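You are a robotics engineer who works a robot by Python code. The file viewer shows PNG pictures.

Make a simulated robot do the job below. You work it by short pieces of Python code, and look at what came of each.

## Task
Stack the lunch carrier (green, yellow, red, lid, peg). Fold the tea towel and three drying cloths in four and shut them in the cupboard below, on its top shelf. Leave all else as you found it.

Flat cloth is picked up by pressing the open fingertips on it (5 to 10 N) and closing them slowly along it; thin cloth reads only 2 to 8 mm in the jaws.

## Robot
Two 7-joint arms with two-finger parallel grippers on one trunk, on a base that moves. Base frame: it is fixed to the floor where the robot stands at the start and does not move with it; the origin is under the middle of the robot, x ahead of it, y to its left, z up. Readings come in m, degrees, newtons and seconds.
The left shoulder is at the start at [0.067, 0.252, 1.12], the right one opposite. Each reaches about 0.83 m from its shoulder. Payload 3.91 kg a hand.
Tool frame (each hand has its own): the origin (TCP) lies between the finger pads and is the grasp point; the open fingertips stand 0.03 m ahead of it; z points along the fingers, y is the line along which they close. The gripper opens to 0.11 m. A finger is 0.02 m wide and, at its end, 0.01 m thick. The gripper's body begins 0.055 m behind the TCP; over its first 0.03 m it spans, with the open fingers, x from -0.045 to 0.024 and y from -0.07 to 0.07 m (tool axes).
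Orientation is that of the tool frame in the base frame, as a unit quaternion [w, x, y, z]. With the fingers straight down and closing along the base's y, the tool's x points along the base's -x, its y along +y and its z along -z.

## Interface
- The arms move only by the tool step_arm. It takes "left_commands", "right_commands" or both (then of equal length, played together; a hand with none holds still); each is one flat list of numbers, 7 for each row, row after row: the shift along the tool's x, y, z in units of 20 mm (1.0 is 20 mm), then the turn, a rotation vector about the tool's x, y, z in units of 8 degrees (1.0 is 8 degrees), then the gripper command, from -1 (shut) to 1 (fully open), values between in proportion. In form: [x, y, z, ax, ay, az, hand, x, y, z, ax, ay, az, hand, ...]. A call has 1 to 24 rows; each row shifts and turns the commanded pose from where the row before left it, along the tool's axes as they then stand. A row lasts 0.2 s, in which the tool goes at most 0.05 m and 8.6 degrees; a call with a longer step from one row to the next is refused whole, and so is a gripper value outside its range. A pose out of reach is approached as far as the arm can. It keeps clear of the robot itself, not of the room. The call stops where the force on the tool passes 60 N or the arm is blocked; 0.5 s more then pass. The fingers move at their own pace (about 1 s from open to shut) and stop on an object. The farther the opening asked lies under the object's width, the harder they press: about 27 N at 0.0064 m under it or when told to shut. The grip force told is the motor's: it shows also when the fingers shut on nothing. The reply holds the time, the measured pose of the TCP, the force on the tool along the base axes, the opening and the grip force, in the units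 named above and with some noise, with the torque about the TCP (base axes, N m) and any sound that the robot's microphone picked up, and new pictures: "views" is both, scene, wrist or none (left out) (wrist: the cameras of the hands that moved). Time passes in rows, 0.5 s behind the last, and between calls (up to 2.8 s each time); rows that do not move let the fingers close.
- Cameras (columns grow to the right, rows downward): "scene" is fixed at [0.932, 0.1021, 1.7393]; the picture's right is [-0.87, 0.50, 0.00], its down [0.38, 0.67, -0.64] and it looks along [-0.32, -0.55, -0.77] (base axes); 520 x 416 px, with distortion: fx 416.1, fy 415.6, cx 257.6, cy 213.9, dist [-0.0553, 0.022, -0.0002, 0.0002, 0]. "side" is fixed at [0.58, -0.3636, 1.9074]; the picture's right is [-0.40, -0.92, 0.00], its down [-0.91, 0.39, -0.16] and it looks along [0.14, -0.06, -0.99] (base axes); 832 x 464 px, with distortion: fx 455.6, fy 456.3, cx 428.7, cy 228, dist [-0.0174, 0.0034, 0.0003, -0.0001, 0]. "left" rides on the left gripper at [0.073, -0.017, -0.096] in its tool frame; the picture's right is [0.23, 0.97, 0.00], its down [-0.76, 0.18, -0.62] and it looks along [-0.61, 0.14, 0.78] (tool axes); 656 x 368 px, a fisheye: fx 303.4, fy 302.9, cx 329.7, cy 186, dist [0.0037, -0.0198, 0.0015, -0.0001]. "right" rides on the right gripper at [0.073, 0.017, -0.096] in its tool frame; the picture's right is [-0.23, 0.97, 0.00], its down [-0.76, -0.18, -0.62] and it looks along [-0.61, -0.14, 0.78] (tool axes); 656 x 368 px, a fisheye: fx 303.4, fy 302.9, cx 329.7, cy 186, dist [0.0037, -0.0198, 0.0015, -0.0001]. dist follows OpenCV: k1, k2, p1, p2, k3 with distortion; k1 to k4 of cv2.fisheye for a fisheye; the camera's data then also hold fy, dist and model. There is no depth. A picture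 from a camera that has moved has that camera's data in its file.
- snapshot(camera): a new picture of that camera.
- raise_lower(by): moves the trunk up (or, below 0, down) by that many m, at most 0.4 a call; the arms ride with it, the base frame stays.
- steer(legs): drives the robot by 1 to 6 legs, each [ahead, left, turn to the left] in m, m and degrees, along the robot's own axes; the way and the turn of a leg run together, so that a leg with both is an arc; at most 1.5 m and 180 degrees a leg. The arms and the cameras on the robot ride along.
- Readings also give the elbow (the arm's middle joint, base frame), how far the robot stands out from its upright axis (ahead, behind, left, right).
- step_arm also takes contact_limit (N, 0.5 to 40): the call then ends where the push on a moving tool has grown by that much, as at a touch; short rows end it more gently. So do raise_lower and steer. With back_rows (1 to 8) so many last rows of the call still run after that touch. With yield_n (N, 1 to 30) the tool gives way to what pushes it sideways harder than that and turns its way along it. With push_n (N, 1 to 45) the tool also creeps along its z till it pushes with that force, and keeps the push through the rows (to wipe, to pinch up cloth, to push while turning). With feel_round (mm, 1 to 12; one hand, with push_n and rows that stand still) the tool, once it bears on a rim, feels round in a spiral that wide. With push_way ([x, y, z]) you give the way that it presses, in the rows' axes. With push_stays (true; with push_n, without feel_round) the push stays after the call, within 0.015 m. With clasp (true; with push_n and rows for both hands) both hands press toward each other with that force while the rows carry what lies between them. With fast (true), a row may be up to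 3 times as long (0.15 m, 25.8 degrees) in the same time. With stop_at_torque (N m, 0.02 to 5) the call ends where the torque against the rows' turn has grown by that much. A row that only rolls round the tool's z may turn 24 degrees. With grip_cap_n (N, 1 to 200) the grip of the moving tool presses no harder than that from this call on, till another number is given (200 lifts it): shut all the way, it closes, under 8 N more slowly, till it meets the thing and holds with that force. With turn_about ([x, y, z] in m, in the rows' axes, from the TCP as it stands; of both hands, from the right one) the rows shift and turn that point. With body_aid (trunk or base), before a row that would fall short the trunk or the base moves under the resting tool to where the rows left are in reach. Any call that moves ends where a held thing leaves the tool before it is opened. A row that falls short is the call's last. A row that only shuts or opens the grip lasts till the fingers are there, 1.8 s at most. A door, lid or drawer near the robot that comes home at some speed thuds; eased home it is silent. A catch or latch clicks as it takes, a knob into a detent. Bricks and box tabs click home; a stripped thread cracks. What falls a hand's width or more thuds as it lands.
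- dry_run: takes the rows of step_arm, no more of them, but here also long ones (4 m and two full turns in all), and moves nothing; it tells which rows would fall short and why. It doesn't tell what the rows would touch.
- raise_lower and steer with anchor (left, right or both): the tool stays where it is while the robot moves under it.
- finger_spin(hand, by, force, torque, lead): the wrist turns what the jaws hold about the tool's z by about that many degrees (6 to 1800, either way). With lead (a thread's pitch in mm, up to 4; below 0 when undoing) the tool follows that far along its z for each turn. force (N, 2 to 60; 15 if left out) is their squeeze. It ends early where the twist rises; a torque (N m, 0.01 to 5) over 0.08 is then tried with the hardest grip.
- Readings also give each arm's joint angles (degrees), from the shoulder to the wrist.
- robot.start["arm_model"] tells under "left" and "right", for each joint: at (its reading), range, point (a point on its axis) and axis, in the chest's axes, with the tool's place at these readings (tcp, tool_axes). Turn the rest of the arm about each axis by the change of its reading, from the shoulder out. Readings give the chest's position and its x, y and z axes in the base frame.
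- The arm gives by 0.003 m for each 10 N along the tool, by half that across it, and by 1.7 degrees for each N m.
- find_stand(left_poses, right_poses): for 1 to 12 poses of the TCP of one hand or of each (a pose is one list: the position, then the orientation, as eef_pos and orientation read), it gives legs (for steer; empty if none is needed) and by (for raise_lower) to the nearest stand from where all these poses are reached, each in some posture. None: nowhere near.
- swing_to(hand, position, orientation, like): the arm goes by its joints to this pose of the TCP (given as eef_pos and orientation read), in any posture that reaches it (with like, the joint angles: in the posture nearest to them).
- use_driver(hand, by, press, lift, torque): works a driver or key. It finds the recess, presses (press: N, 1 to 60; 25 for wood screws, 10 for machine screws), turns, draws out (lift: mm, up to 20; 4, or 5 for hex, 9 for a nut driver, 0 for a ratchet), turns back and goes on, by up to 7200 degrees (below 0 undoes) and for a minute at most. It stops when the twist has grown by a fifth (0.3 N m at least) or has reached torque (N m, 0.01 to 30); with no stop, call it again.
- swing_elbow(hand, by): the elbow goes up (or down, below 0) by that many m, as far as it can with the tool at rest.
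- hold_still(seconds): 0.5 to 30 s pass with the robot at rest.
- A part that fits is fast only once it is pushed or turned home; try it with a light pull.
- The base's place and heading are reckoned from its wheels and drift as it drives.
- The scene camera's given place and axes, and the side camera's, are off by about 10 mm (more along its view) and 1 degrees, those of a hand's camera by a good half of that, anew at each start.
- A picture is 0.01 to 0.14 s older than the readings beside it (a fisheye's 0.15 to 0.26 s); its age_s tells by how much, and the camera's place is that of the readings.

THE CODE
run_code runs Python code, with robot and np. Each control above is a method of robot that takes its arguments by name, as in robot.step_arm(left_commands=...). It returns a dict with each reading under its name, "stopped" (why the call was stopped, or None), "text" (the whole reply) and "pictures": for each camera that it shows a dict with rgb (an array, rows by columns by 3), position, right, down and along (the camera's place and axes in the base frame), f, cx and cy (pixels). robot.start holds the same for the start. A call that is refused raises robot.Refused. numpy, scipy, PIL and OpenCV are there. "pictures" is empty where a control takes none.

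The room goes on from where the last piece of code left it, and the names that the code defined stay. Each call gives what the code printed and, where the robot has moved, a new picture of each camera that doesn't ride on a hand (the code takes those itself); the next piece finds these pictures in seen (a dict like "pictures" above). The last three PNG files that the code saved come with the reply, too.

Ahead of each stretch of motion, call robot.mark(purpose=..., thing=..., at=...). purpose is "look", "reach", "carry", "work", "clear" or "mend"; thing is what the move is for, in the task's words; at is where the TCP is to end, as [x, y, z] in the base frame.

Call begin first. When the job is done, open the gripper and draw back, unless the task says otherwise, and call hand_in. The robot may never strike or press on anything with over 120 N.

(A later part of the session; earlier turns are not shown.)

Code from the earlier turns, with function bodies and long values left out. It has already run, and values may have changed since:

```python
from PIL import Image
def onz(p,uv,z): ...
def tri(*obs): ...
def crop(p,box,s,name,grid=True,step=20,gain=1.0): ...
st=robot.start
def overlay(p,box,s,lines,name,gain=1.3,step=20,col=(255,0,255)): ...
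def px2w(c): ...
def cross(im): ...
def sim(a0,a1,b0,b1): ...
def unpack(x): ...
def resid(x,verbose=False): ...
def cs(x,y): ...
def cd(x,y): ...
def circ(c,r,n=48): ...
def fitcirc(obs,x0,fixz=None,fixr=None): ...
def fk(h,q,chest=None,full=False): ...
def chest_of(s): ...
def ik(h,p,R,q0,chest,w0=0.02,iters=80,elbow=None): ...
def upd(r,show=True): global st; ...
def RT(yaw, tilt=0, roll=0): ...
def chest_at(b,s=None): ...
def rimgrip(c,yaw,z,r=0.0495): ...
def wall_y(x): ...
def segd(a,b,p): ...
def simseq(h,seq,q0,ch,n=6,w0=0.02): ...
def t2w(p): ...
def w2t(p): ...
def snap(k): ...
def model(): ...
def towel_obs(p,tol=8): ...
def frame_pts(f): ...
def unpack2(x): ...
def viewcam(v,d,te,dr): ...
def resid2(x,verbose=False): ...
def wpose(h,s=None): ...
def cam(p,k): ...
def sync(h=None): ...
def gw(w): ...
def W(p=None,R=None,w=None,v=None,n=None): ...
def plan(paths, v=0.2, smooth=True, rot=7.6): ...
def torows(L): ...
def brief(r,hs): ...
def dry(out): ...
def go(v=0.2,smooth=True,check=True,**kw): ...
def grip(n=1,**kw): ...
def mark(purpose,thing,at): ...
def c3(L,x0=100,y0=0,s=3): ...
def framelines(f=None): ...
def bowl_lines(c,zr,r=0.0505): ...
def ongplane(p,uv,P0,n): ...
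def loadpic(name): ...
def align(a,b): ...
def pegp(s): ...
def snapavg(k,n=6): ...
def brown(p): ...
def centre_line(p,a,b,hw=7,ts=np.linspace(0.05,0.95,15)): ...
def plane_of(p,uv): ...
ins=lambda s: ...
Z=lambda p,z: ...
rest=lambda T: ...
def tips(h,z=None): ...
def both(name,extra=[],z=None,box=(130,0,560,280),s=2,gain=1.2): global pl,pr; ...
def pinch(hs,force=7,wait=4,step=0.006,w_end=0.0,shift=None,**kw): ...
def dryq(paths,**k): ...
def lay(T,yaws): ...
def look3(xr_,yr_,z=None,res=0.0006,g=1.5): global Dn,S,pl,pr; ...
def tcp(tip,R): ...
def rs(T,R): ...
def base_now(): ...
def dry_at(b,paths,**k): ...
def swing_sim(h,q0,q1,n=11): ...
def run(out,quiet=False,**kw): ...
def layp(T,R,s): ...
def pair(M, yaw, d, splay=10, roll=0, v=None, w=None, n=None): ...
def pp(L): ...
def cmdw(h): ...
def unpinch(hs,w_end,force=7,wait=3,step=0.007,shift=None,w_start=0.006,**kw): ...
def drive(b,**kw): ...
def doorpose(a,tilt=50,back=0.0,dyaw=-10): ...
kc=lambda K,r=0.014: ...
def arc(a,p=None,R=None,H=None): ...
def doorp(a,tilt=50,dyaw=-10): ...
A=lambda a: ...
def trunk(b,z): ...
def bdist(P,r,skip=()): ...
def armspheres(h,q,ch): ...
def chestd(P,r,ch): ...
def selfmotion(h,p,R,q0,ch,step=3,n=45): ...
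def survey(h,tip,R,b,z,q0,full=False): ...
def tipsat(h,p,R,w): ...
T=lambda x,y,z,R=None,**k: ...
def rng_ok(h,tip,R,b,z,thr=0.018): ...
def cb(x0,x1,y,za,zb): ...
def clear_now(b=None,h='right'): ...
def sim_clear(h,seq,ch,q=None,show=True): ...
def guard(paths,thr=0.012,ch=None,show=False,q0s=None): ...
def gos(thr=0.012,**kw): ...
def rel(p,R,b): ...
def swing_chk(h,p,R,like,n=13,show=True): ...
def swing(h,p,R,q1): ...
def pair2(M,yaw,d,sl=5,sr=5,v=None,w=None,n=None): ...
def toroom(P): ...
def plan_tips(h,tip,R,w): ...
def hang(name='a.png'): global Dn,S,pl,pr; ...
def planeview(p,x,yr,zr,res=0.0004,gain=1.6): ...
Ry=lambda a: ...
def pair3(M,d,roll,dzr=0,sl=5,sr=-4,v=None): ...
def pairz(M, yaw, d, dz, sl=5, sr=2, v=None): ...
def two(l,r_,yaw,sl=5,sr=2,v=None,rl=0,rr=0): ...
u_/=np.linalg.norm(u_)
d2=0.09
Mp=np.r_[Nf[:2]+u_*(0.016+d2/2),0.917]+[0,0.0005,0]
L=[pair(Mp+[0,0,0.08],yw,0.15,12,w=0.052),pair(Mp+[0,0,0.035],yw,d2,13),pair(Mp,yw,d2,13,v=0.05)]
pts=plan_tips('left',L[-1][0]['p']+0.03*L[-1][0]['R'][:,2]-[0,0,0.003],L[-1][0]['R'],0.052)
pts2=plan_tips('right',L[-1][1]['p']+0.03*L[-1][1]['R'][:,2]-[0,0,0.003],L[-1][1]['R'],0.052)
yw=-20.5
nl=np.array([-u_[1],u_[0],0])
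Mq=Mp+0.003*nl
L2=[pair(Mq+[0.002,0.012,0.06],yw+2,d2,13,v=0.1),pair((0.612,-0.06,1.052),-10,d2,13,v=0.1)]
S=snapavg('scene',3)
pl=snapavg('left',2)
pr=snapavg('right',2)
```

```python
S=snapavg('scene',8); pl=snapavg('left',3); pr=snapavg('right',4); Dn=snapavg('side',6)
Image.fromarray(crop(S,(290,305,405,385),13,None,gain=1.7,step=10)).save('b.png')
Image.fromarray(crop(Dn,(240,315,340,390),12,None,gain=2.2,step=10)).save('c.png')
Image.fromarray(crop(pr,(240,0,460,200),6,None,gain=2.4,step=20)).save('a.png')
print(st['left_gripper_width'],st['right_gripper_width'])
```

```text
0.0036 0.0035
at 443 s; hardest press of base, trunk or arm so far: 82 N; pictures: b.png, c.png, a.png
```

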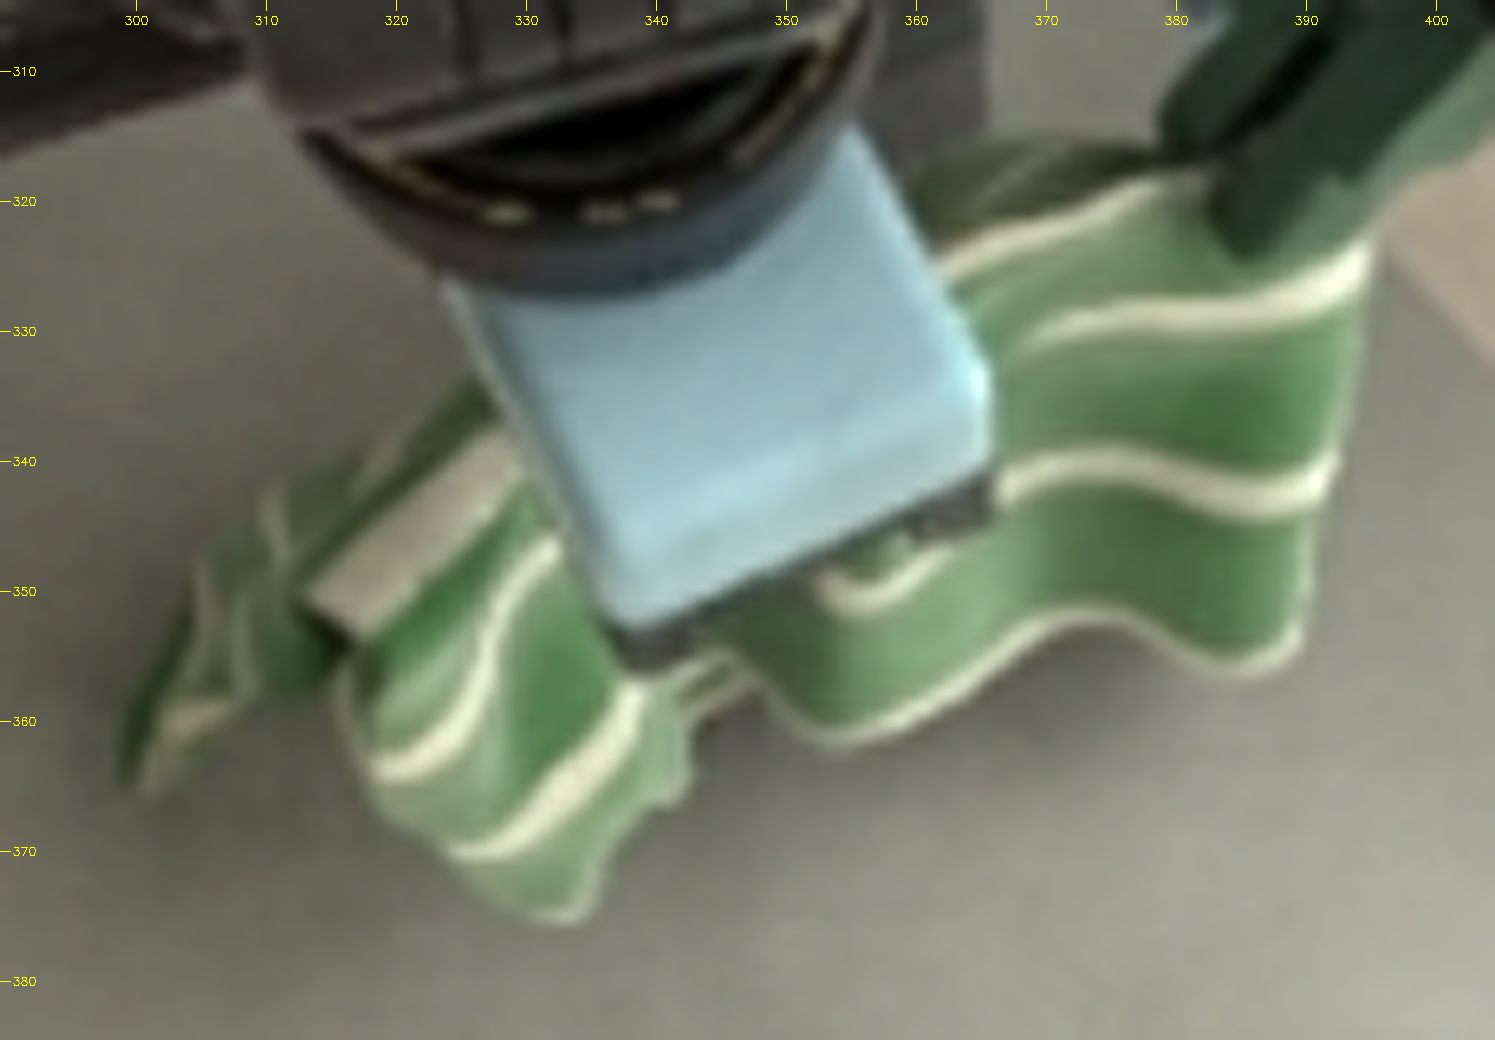

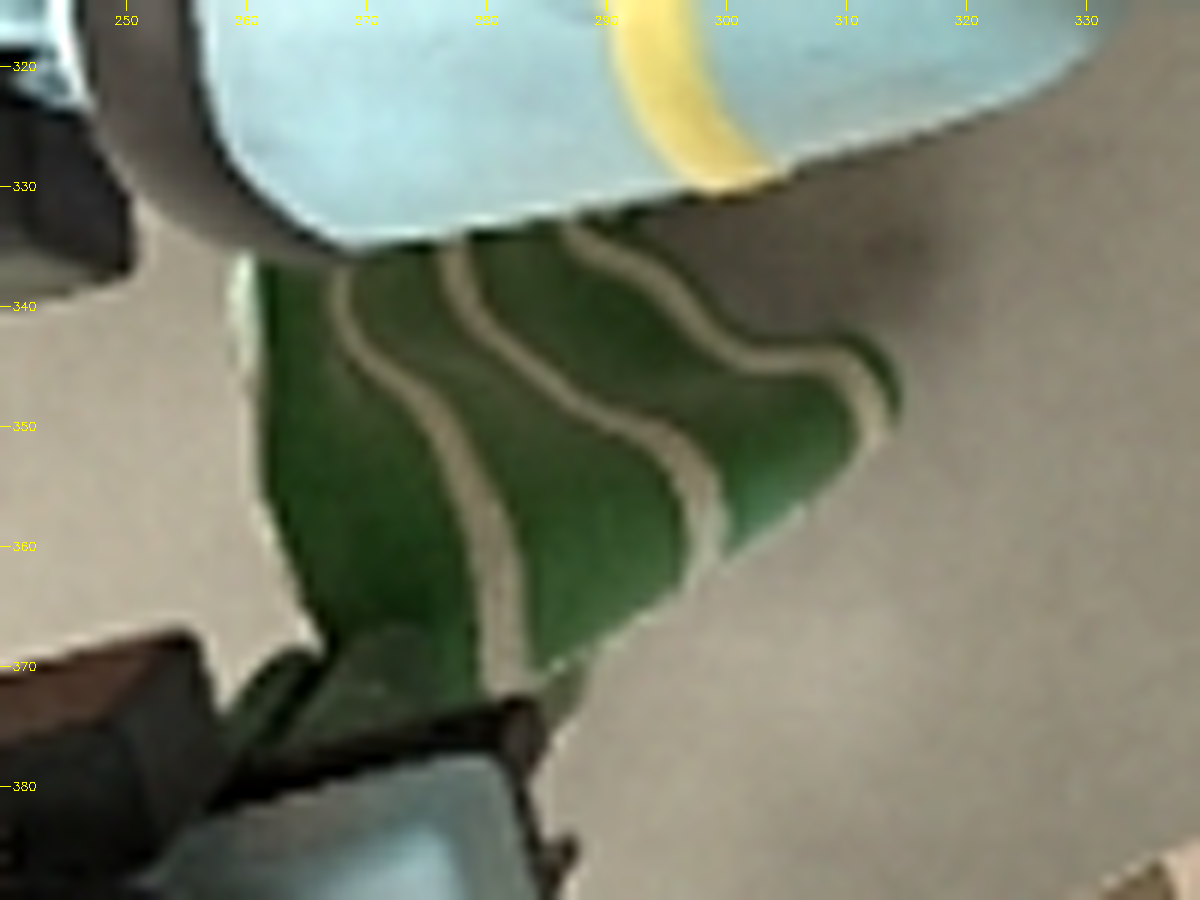

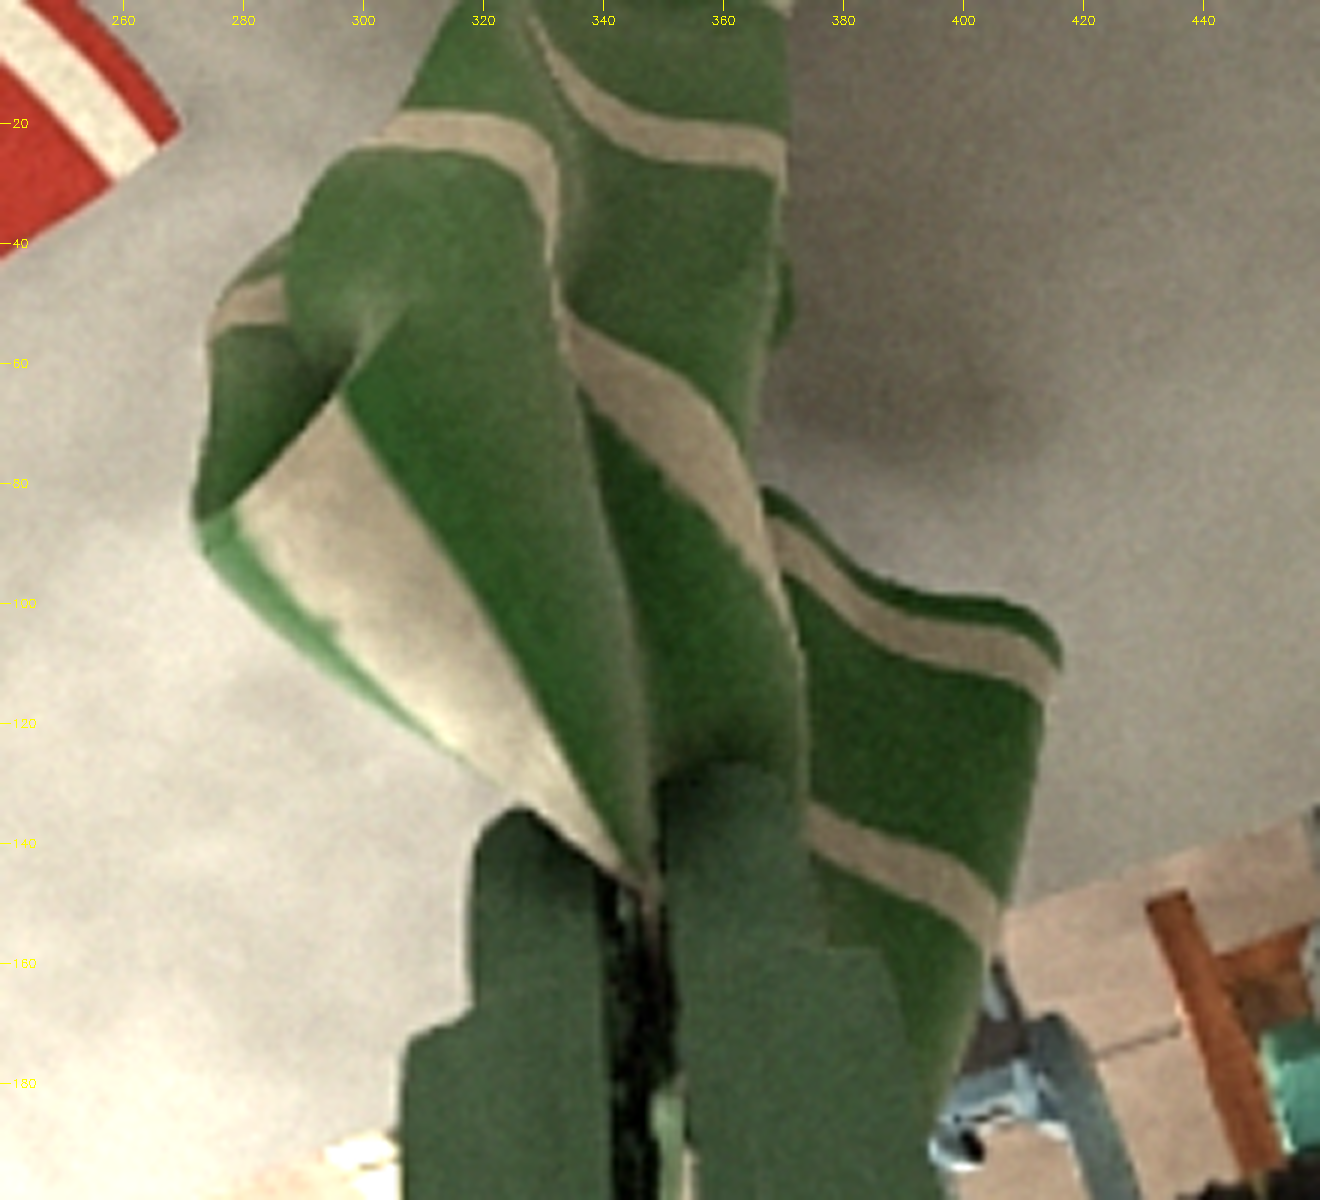

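```python
print('right tube',tri((pl,(268,45)),(Dn,(314.5,349))))
print('right tube2',tri((pr,(416,106)),(Dn,(314.5,348))))
print('left tube',tri((pl,(388,25)),(S,(385,356.5))))
print('far left', [onz(S,(333,375.5),z).round(3) for z in (0.93,0.95)], 'far right',[onz(S,(300,365),z).round(3) for z in (0.93,0.95)])
for h in ('left','right'):
    p,R=wpose(h); print(h,(p+0.03*R[:,2]).round(4))
for ye,ro,ro2,yy in ((-0.15,45,32,-10),(-0.14,45,35,-10),(-0.15,50,30,-15),(-0.13,45,40,-15)):
    L3=[pair((0.608,ye+0.10,1.04),yy,d2,13,roll=ro),pair((0.603,ye+0.06,0.995),yy,d2,13,roll=ro),pair((0.595,ye,0.932),yy,d2,13,roll=ro2)]
    print(ye,ro,yy,guard(pp(L3),None,show=(ye==-0.14)),dryq(pp(L3)))
```

```text
right tube (array([ 0.5719, -0.1111,  0.9412]), [0.0001, 0.0001])
right tube2 (array([ 0.5746, -0.1151,  0.9462]), [0.0021, 0.0021])
left tube (array([ 0.5552, -0.0181,  0.9235]), [0.0, 0.0])
far left [array([ 0.668, -0.039,  0.93 ]), array([ 0.674, -0.035,  0.95 ])] far right [array([ 0.711, -0.088,  0.93 ]), array([ 0.716, -0.083,  0.95 ])]
left [ 0.5673 -0.0521  1.0517]
right [ 0.6581 -0.0691  1.0524]
-0.15 45 -10 (np.float64(0.03693253036549772), 'right2carrier7') every row is in reach
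   left 0 [ 0.553 -0.051  1.061] min 0.143 counter14 [ 136    0 -115  115   95 -103   88] elbow [0.51 0.09 1.35] err 0.000
   left 1 [ 0.548 -0.091  1.016] min 0.098 counter14 [ 130   -9 -117  109   94 -101   91] elbow [0.52 0.04 1.31] err 0.000
   left 2 [ 0.541 -0.148  0.956] min 0.053 counter14 [ 122  -14 -117  101   89  -94   95] elbow [0.53 0.02 1.27] err 0.000
   right 0 [ 0.655 -0.069  1.061] min 0.071 carrier4 [  93   23  -72   95   98  -61 -106] elbow [ 0.55 -0.48  1.13] err 0.000
   right 1 [ 0.65  -0.109  1.016] min 0.055 carrier7 [  88   30  -73  100   97  -59 -111] elbow [ 0.54 -0.52  1.11] err 0.000
   right 2 [ 0.643 -0.165  0.956] min 0.039 carrier7 [  86   35  -78  101   95  -63 -112] elbow [ 0.52 -0.55  1.1 ] err 0.000
-0.14 45 -10 (np.float64(0.03850979402873257), 'right2carrier7') every row is in reach
-0.15 50 -15 (np.float64(0.04092627923541767), 'right2carrier7') every row is in reach
-0.13 45 -15 (np.float64(0.044117944468201976), 'right2counter13') every row is in reach
at 443 s; hardest press of base, trunk or arm so far: 82 N; pictures: scene, side
```

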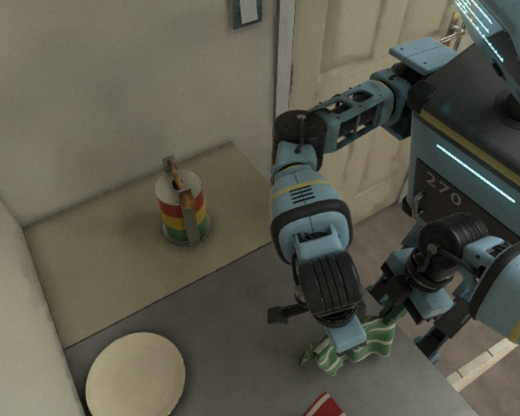

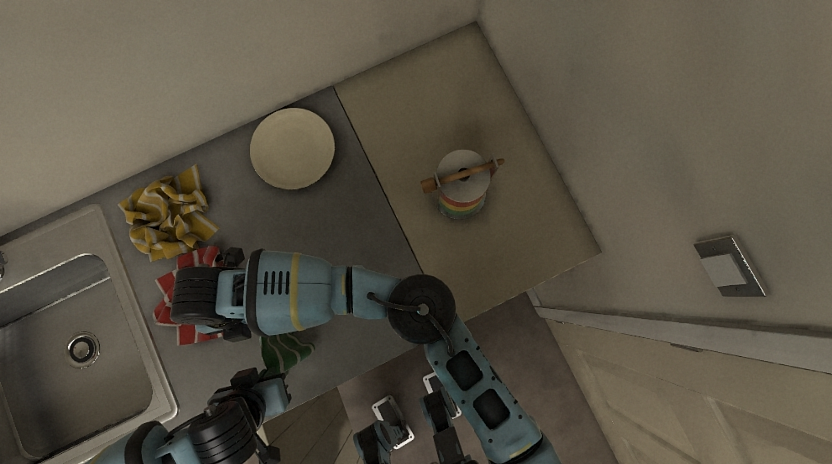

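```python
L3=[pair((0.607,-0.05,1.05),-12,d2,13,roll=45,v=0.05)]
mark('work','green drying cloth',L3[-1][0]['p'])
r=gos(**pp(L3))
S=snapavg('scene',3); pl=snapavg('left',2); pr=snapavg('right',2); Dn=snapavg('side',2)
Image.fromarray(np.hstack([crop(pl,(170,0,470,250),3,None,gain=1.2,step=50),crop(pr,(200,0,500,250),3,None,gain=1.7,step=50)])).save('a.png')
Image.fromarray(np.hstack([crop(S,(290,290,420,416),6,None,gain=1.7,step=10),crop(Dn,(210,280,340,406),6,None,gain=2,step=10)])).save('b.png')
```

```text
clearance 0.073 right0carrier6
left pos [ 0.551  -0.0587  1.0703] z [ 0.36  0.62 -0.69] y [0.16 0.69 0.71] w 0.0036 gf 27.1 F [1.9, 2.4, 1.4] T [-0.44, 0.18, -0.06] q [ 140   -1 -115  117   97 -100   87] elbow [0.503, 0.0879, 1.3659]
right pos [ 0.6554 -0.0815  1.0713] z [-0.08  0.72 -0.69] y [-0.15 -0.69 -0.71] w 0.0035 gf 6.4 F [-1.3, 1.9, 0.2] T [-0.22, -0.06, -0.03] q [  95   24  -73   98   98  -60 -102] elbow [0.5562, -0.491, 1.1409]
  > left joints allow a turn about the tool's z of: [260.0, -80.0]
  > right joints allow a turn about the tool's z of: [310.0, -70.0]
  > hardest press of base, trunk or arm so far: 82 N
  > stops so far: 2
at 446 s; hardest press of base, trunk or arm so far: 82 N; pictures: scene, side, a.png, b.png
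```

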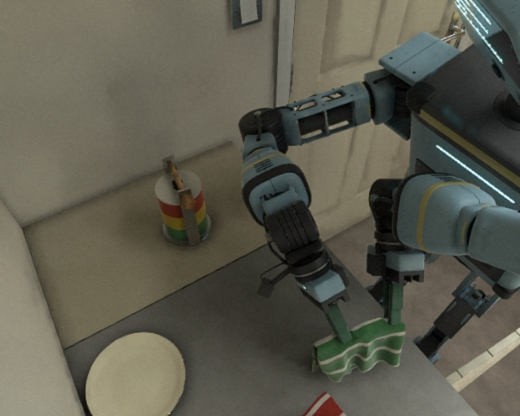

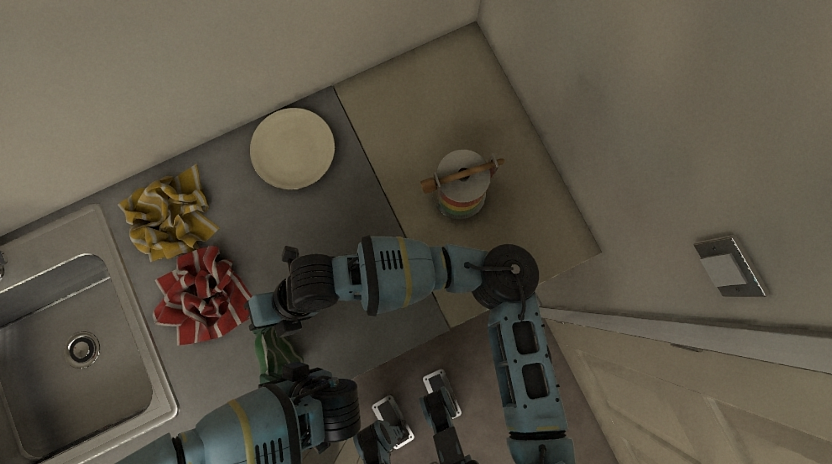

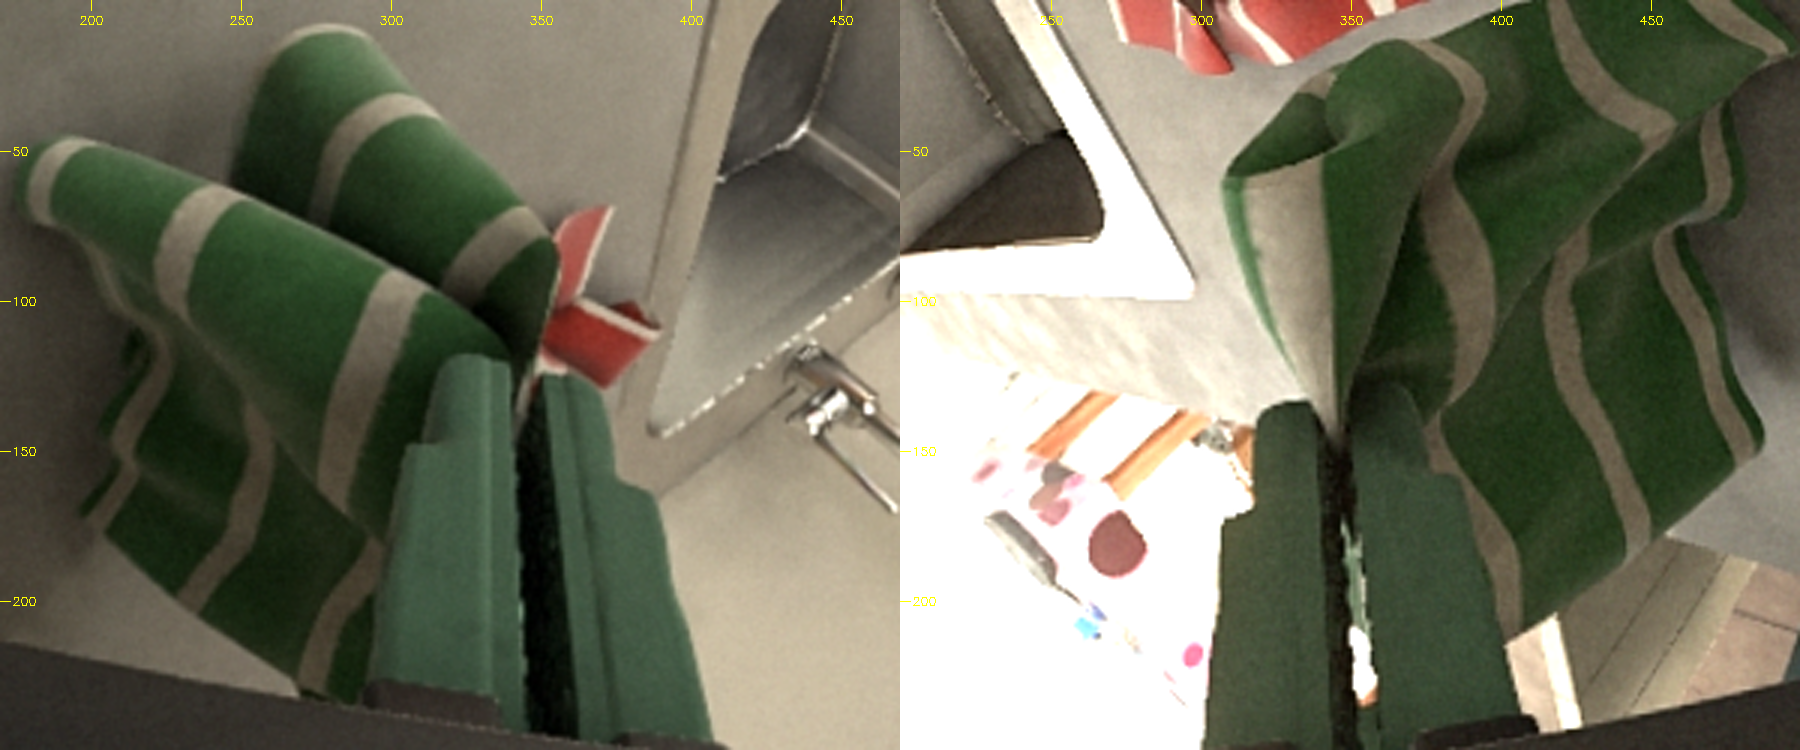

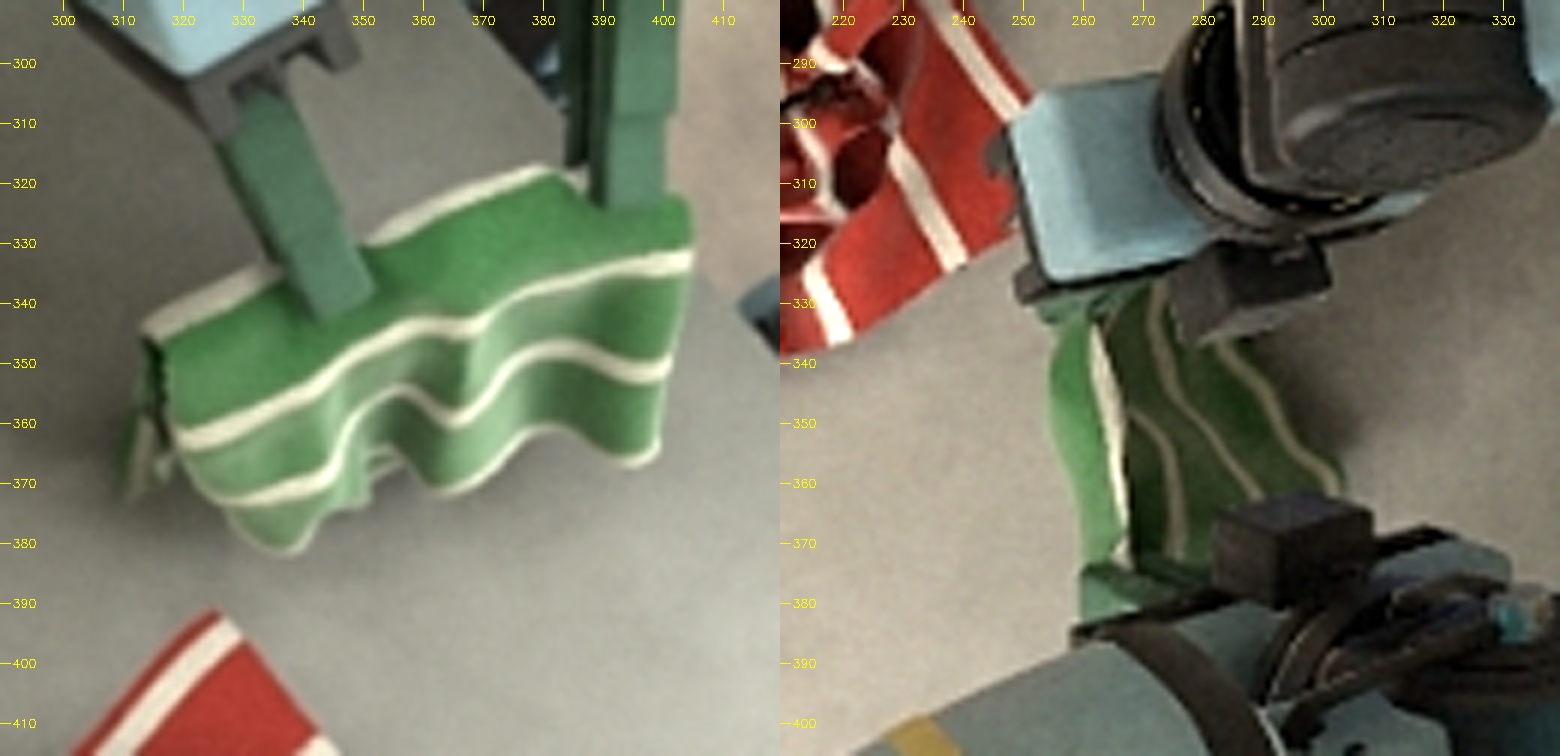

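```python
L3=[pair((0.602,-0.085,1.028),-13,d2,13,roll=45,v=0.07),pair((0.594,-0.14,0.992),-14,d2,13,roll=40,v=0.08)]
mark('work','green drying cloth',L3[-1][0]['p'])
r=gos(**pp(L3))
S=snapavg('scene',3); pl=snapavg('left',2); pr=snapavg('right',2); Dn=snapavg('side',2)
Image.fromarray(np.hstack([crop(pl,(130,0,430,250),3,None,gain=1.2,step=50),crop(pr,(260,0,560,250),3,None,gain=1.7,step=50)])).save('a.png')
Image.fromarray(np.hstack([crop(S,(280,280,410,406),6,None,gain=1.7,step=10),crop(Dn,(240,270,370,396),6,None,gain=2,step=10)])).save('b.png')
```

```text
clearance 0.045 right1carrier7
left pos [ 0.5377 -0.1456  1.014 ] z [ 0.37  0.56 -0.74] y [0.19 0.74 0.65] w 0.0036 gf 27.2 F [1.0, 2.1, 1.7] T [-0.42, 0.18, -0.05] q [ 130  -13 -113  106   94  -99   90] elbow [0.5181, 0.0191, 1.3059]
right pos [ 0.6402 -0.1718  1.0152] z [-0.07  0.66 -0.75] y [-0.19 -0.74 -0.64] w 0.0035 gf 6.5 F [-1.3, 1.6, 0.5] T [-0.22, -0.11, -0.07] q [  90   38  -75  107   97  -61 -104] elbow [0.519, -0.5651, 1.125]
  > left joints allow a turn about the tool's z of: [260.0, 0.0]
  > right joints allow a turn about the tool's z of: [280.0, -60.0]
  > hardest press of base, trunk or arm so far: 82 N
  > stops so far: 2
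at 449 s; hardest press of base, trunk or arm so far: 82 N; pictures: scene, side, a.png, b.png
```

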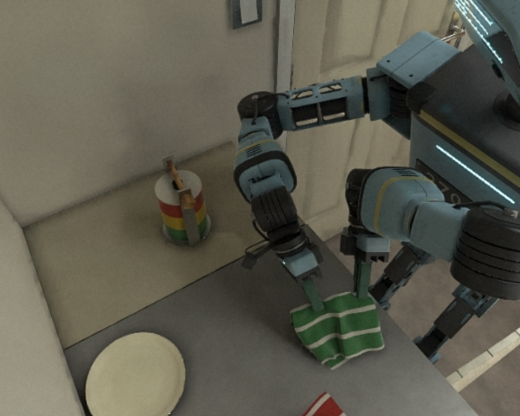

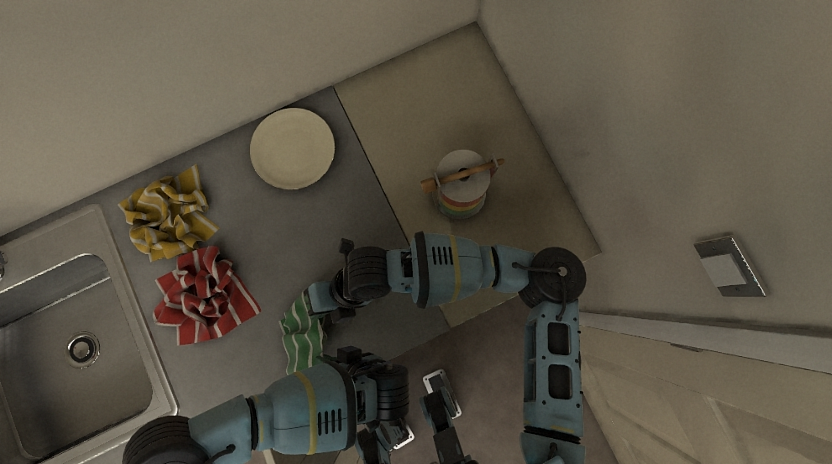

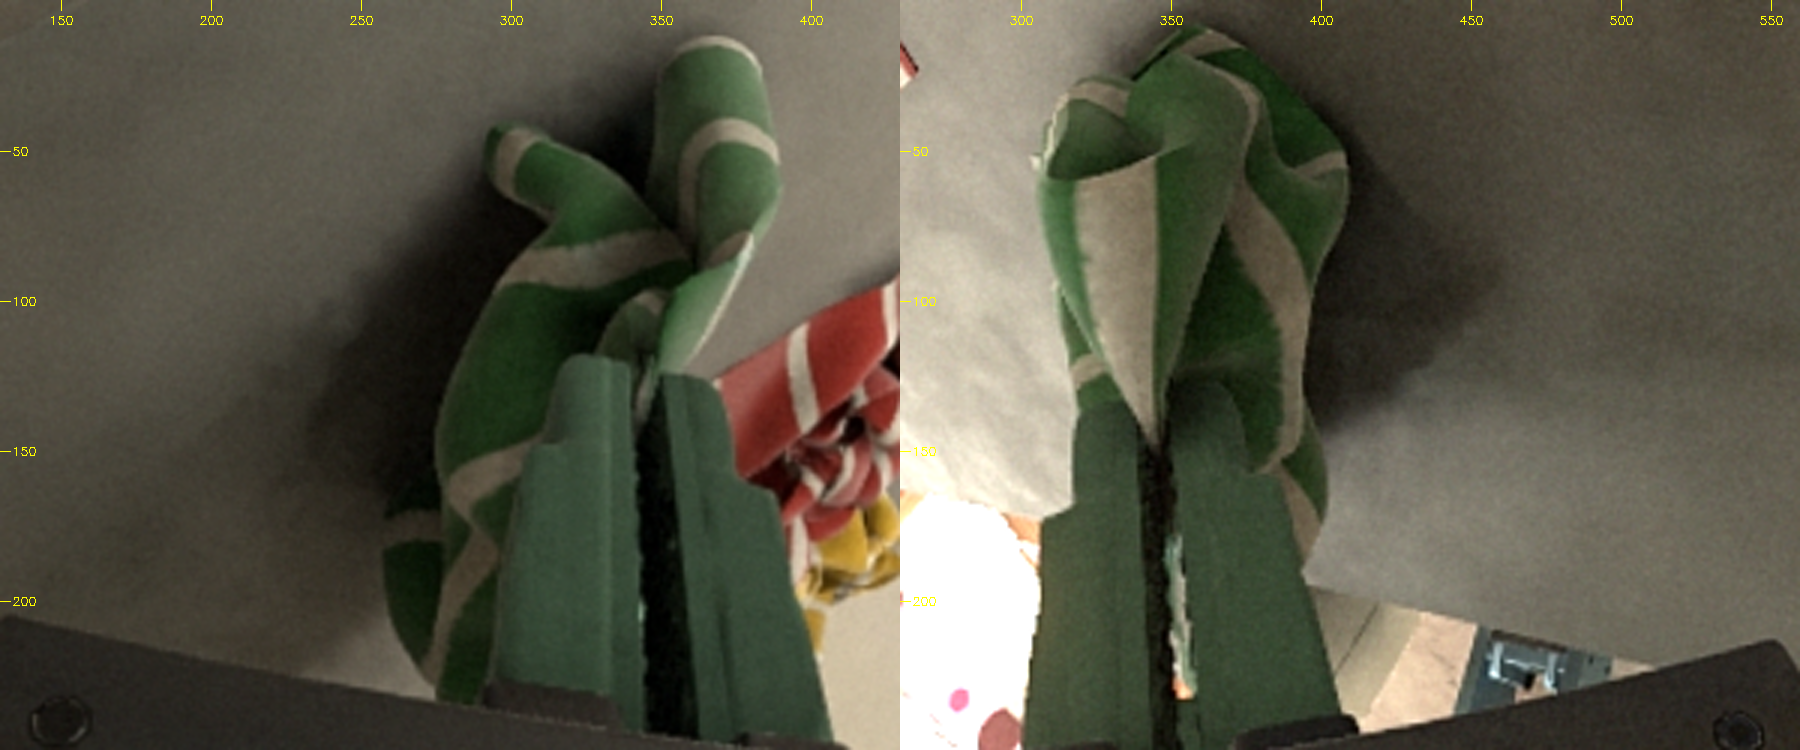

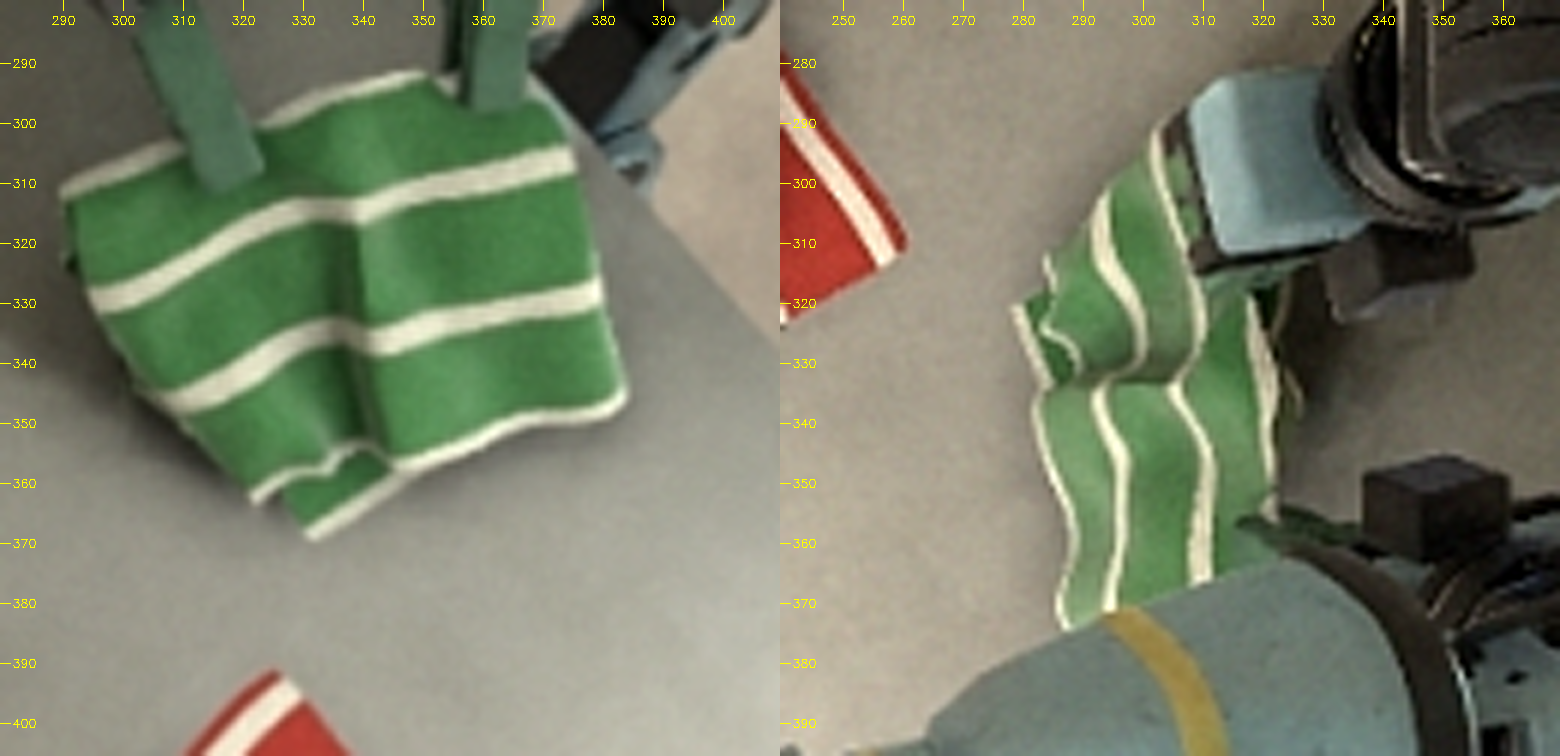

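```python
print('lower near',onz(pl,(300,41),0.912).round(3),'upper near',tri((pl,(378,18)),(S,(383.5,347))))
print('lower far',onz(pr,(360,10),0.912).round(3),onz(pl,(258,172),0.912).round(3))
for ye,ro,yy,xe in ((-0.24,20,-16,0.585),(-0.25,15,-16,0.58),(-0.24,25,-20,0.575),(-0.23,25,-16,0.58)):
    L3=[pair((xe+0.004,ye+0.045,0.958),yy,d2,13,roll=ro+8),pair((xe,ye,0.93),yy,d2,13,roll=ro)]
    print(ye,ro,yy,guard(pp(L3),None,show=(ye==-0.25)),dryq(pp(L3)))
```

```text
lower near [ 0.547 -0.101  0.912] upper near (array([ 0.5438, -0.0365,  0.9184]), [0.0014, 0.0014])
lower far [ 0.68  -0.129  0.912] [ 0.659 -0.154  0.912]
-0.24 20 -16 (np.float64(0.02519465179972817), 'right1carrier8') every row is in reach
   left 0 [ 0.531 -0.202  0.985] min 0.097 counter14 [ 124  -14 -109  102   88  -89   91] elbow [0.53 0.02 1.28] err 0.000
   left 1 [ 0.528 -0.243  0.958] min 0.079 counter14 [ 119  -16 -109   97   85  -82   92] elbow [0.53 0.   1.25] err 0.000
   right 0 [ 0.631 -0.23   0.985] min 0.041 carrier8 [  94   43  -80  109   96  -72 -100] elbow [ 0.51 -0.59  1.14] err 0.000
   right 1 [ 0.628 -0.272  0.958] min 0.028 carrier8 [  94   45  -83  108   95  -77 -102] elbow [ 0.5  -0.6   1.14] err 0.000
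-0.25 15 -16 (np.float64(0.02844887866323749), 'right1carrier8') every row is in reach
-0.24 25 -20 (np.float64(0.03845887995500559), 'right1carrier8') every row is in reach
-0.23 25 -16 (np.float64(0.02926148224809169), 'right1carrier8') every row is in reach
at 449 s; hardest press of base, trunk or arm so far: 82 N; pictures: scene, side
```

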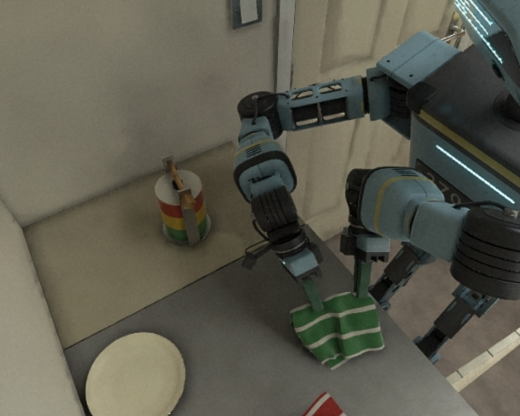

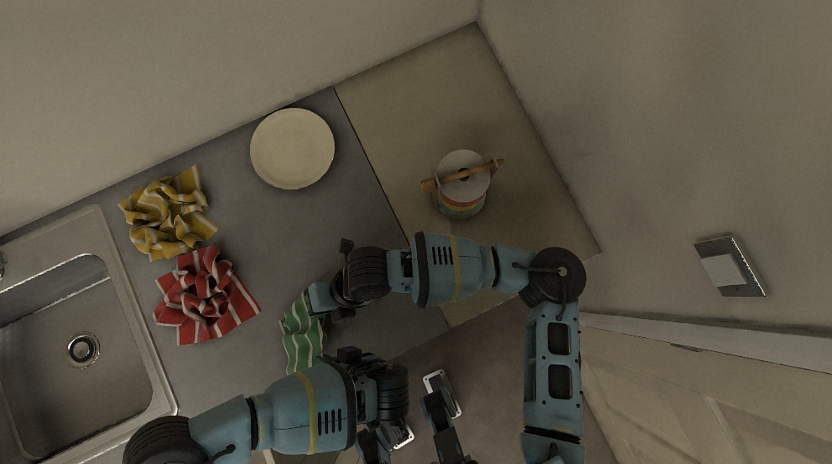

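```python
L3=[pair((0.588,-0.19,0.985),-16,d2,13,roll=33,v=0.08),pair((0.583,-0.228,0.957),-17,d2,13,roll=26,v=0.07),pair((0.58,-0.256,0.932),-17,d2,13,roll=20,v=0.06)]
mark('work','green drying cloth',L3[-1][0]['p'])
r=gos(**pp(L3))
S=snapavg('scene',3); pl=snapavg('left',2); pr=snapavg('right',2); Dn=snapavg('side',2)
Image.fromarray(np.vstack([crop(pl,(130,0,656,250),3,None,gain=1.4,step=50),crop(pr,(0,0,526,250),3,None,gain=1.9,step=50)])).save('a.png')
Image.fromarray(np.hstack([crop(S,(250,240,380,366),6,None,gain=1.7,step=10),crop(Dn,(290,250,420,376),6,None,gain=2,step=10)])).save('b.png')
```

```text
clearance 0.028 right2carrier8
left pos [ 0.5261 -0.2497  0.9586] z [ 0.31  0.25 -0.92] y [0.28 0.9  0.34] w 0.0036 gf 27.2 F [0.4, 1.1, 1.1] T [-0.17, 0.08, -0.02] q [ 110  -16 -104   95   78  -95   90] elbow [0.528, 0.001, 1.21]
right pos [ 0.6268 -0.281   0.9604] z [-0.12  0.38 -0.92] y [-0.29 -0.9  -0.33] w 0.0034 gf 6.0 F [-0.4, 0.8, 0.4] T [-0.1, -0.05, 0.01] q [  91   48  -80  110   95  -74 -103] elbow [0.4901, -0.61, 1.138]
  > left joints allow a turn about the tool's z of: [10.0, -90.0]
  > right joints allow a turn about the tool's z of: [270.0, -70.0]
  > hardest press of base, trunk or arm so far: 82 N
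  > stops so far: 2
at 452 s; hardest press of base, trunk or arm so far: 82 N; pictures: scene, side, a.png, b.png
```

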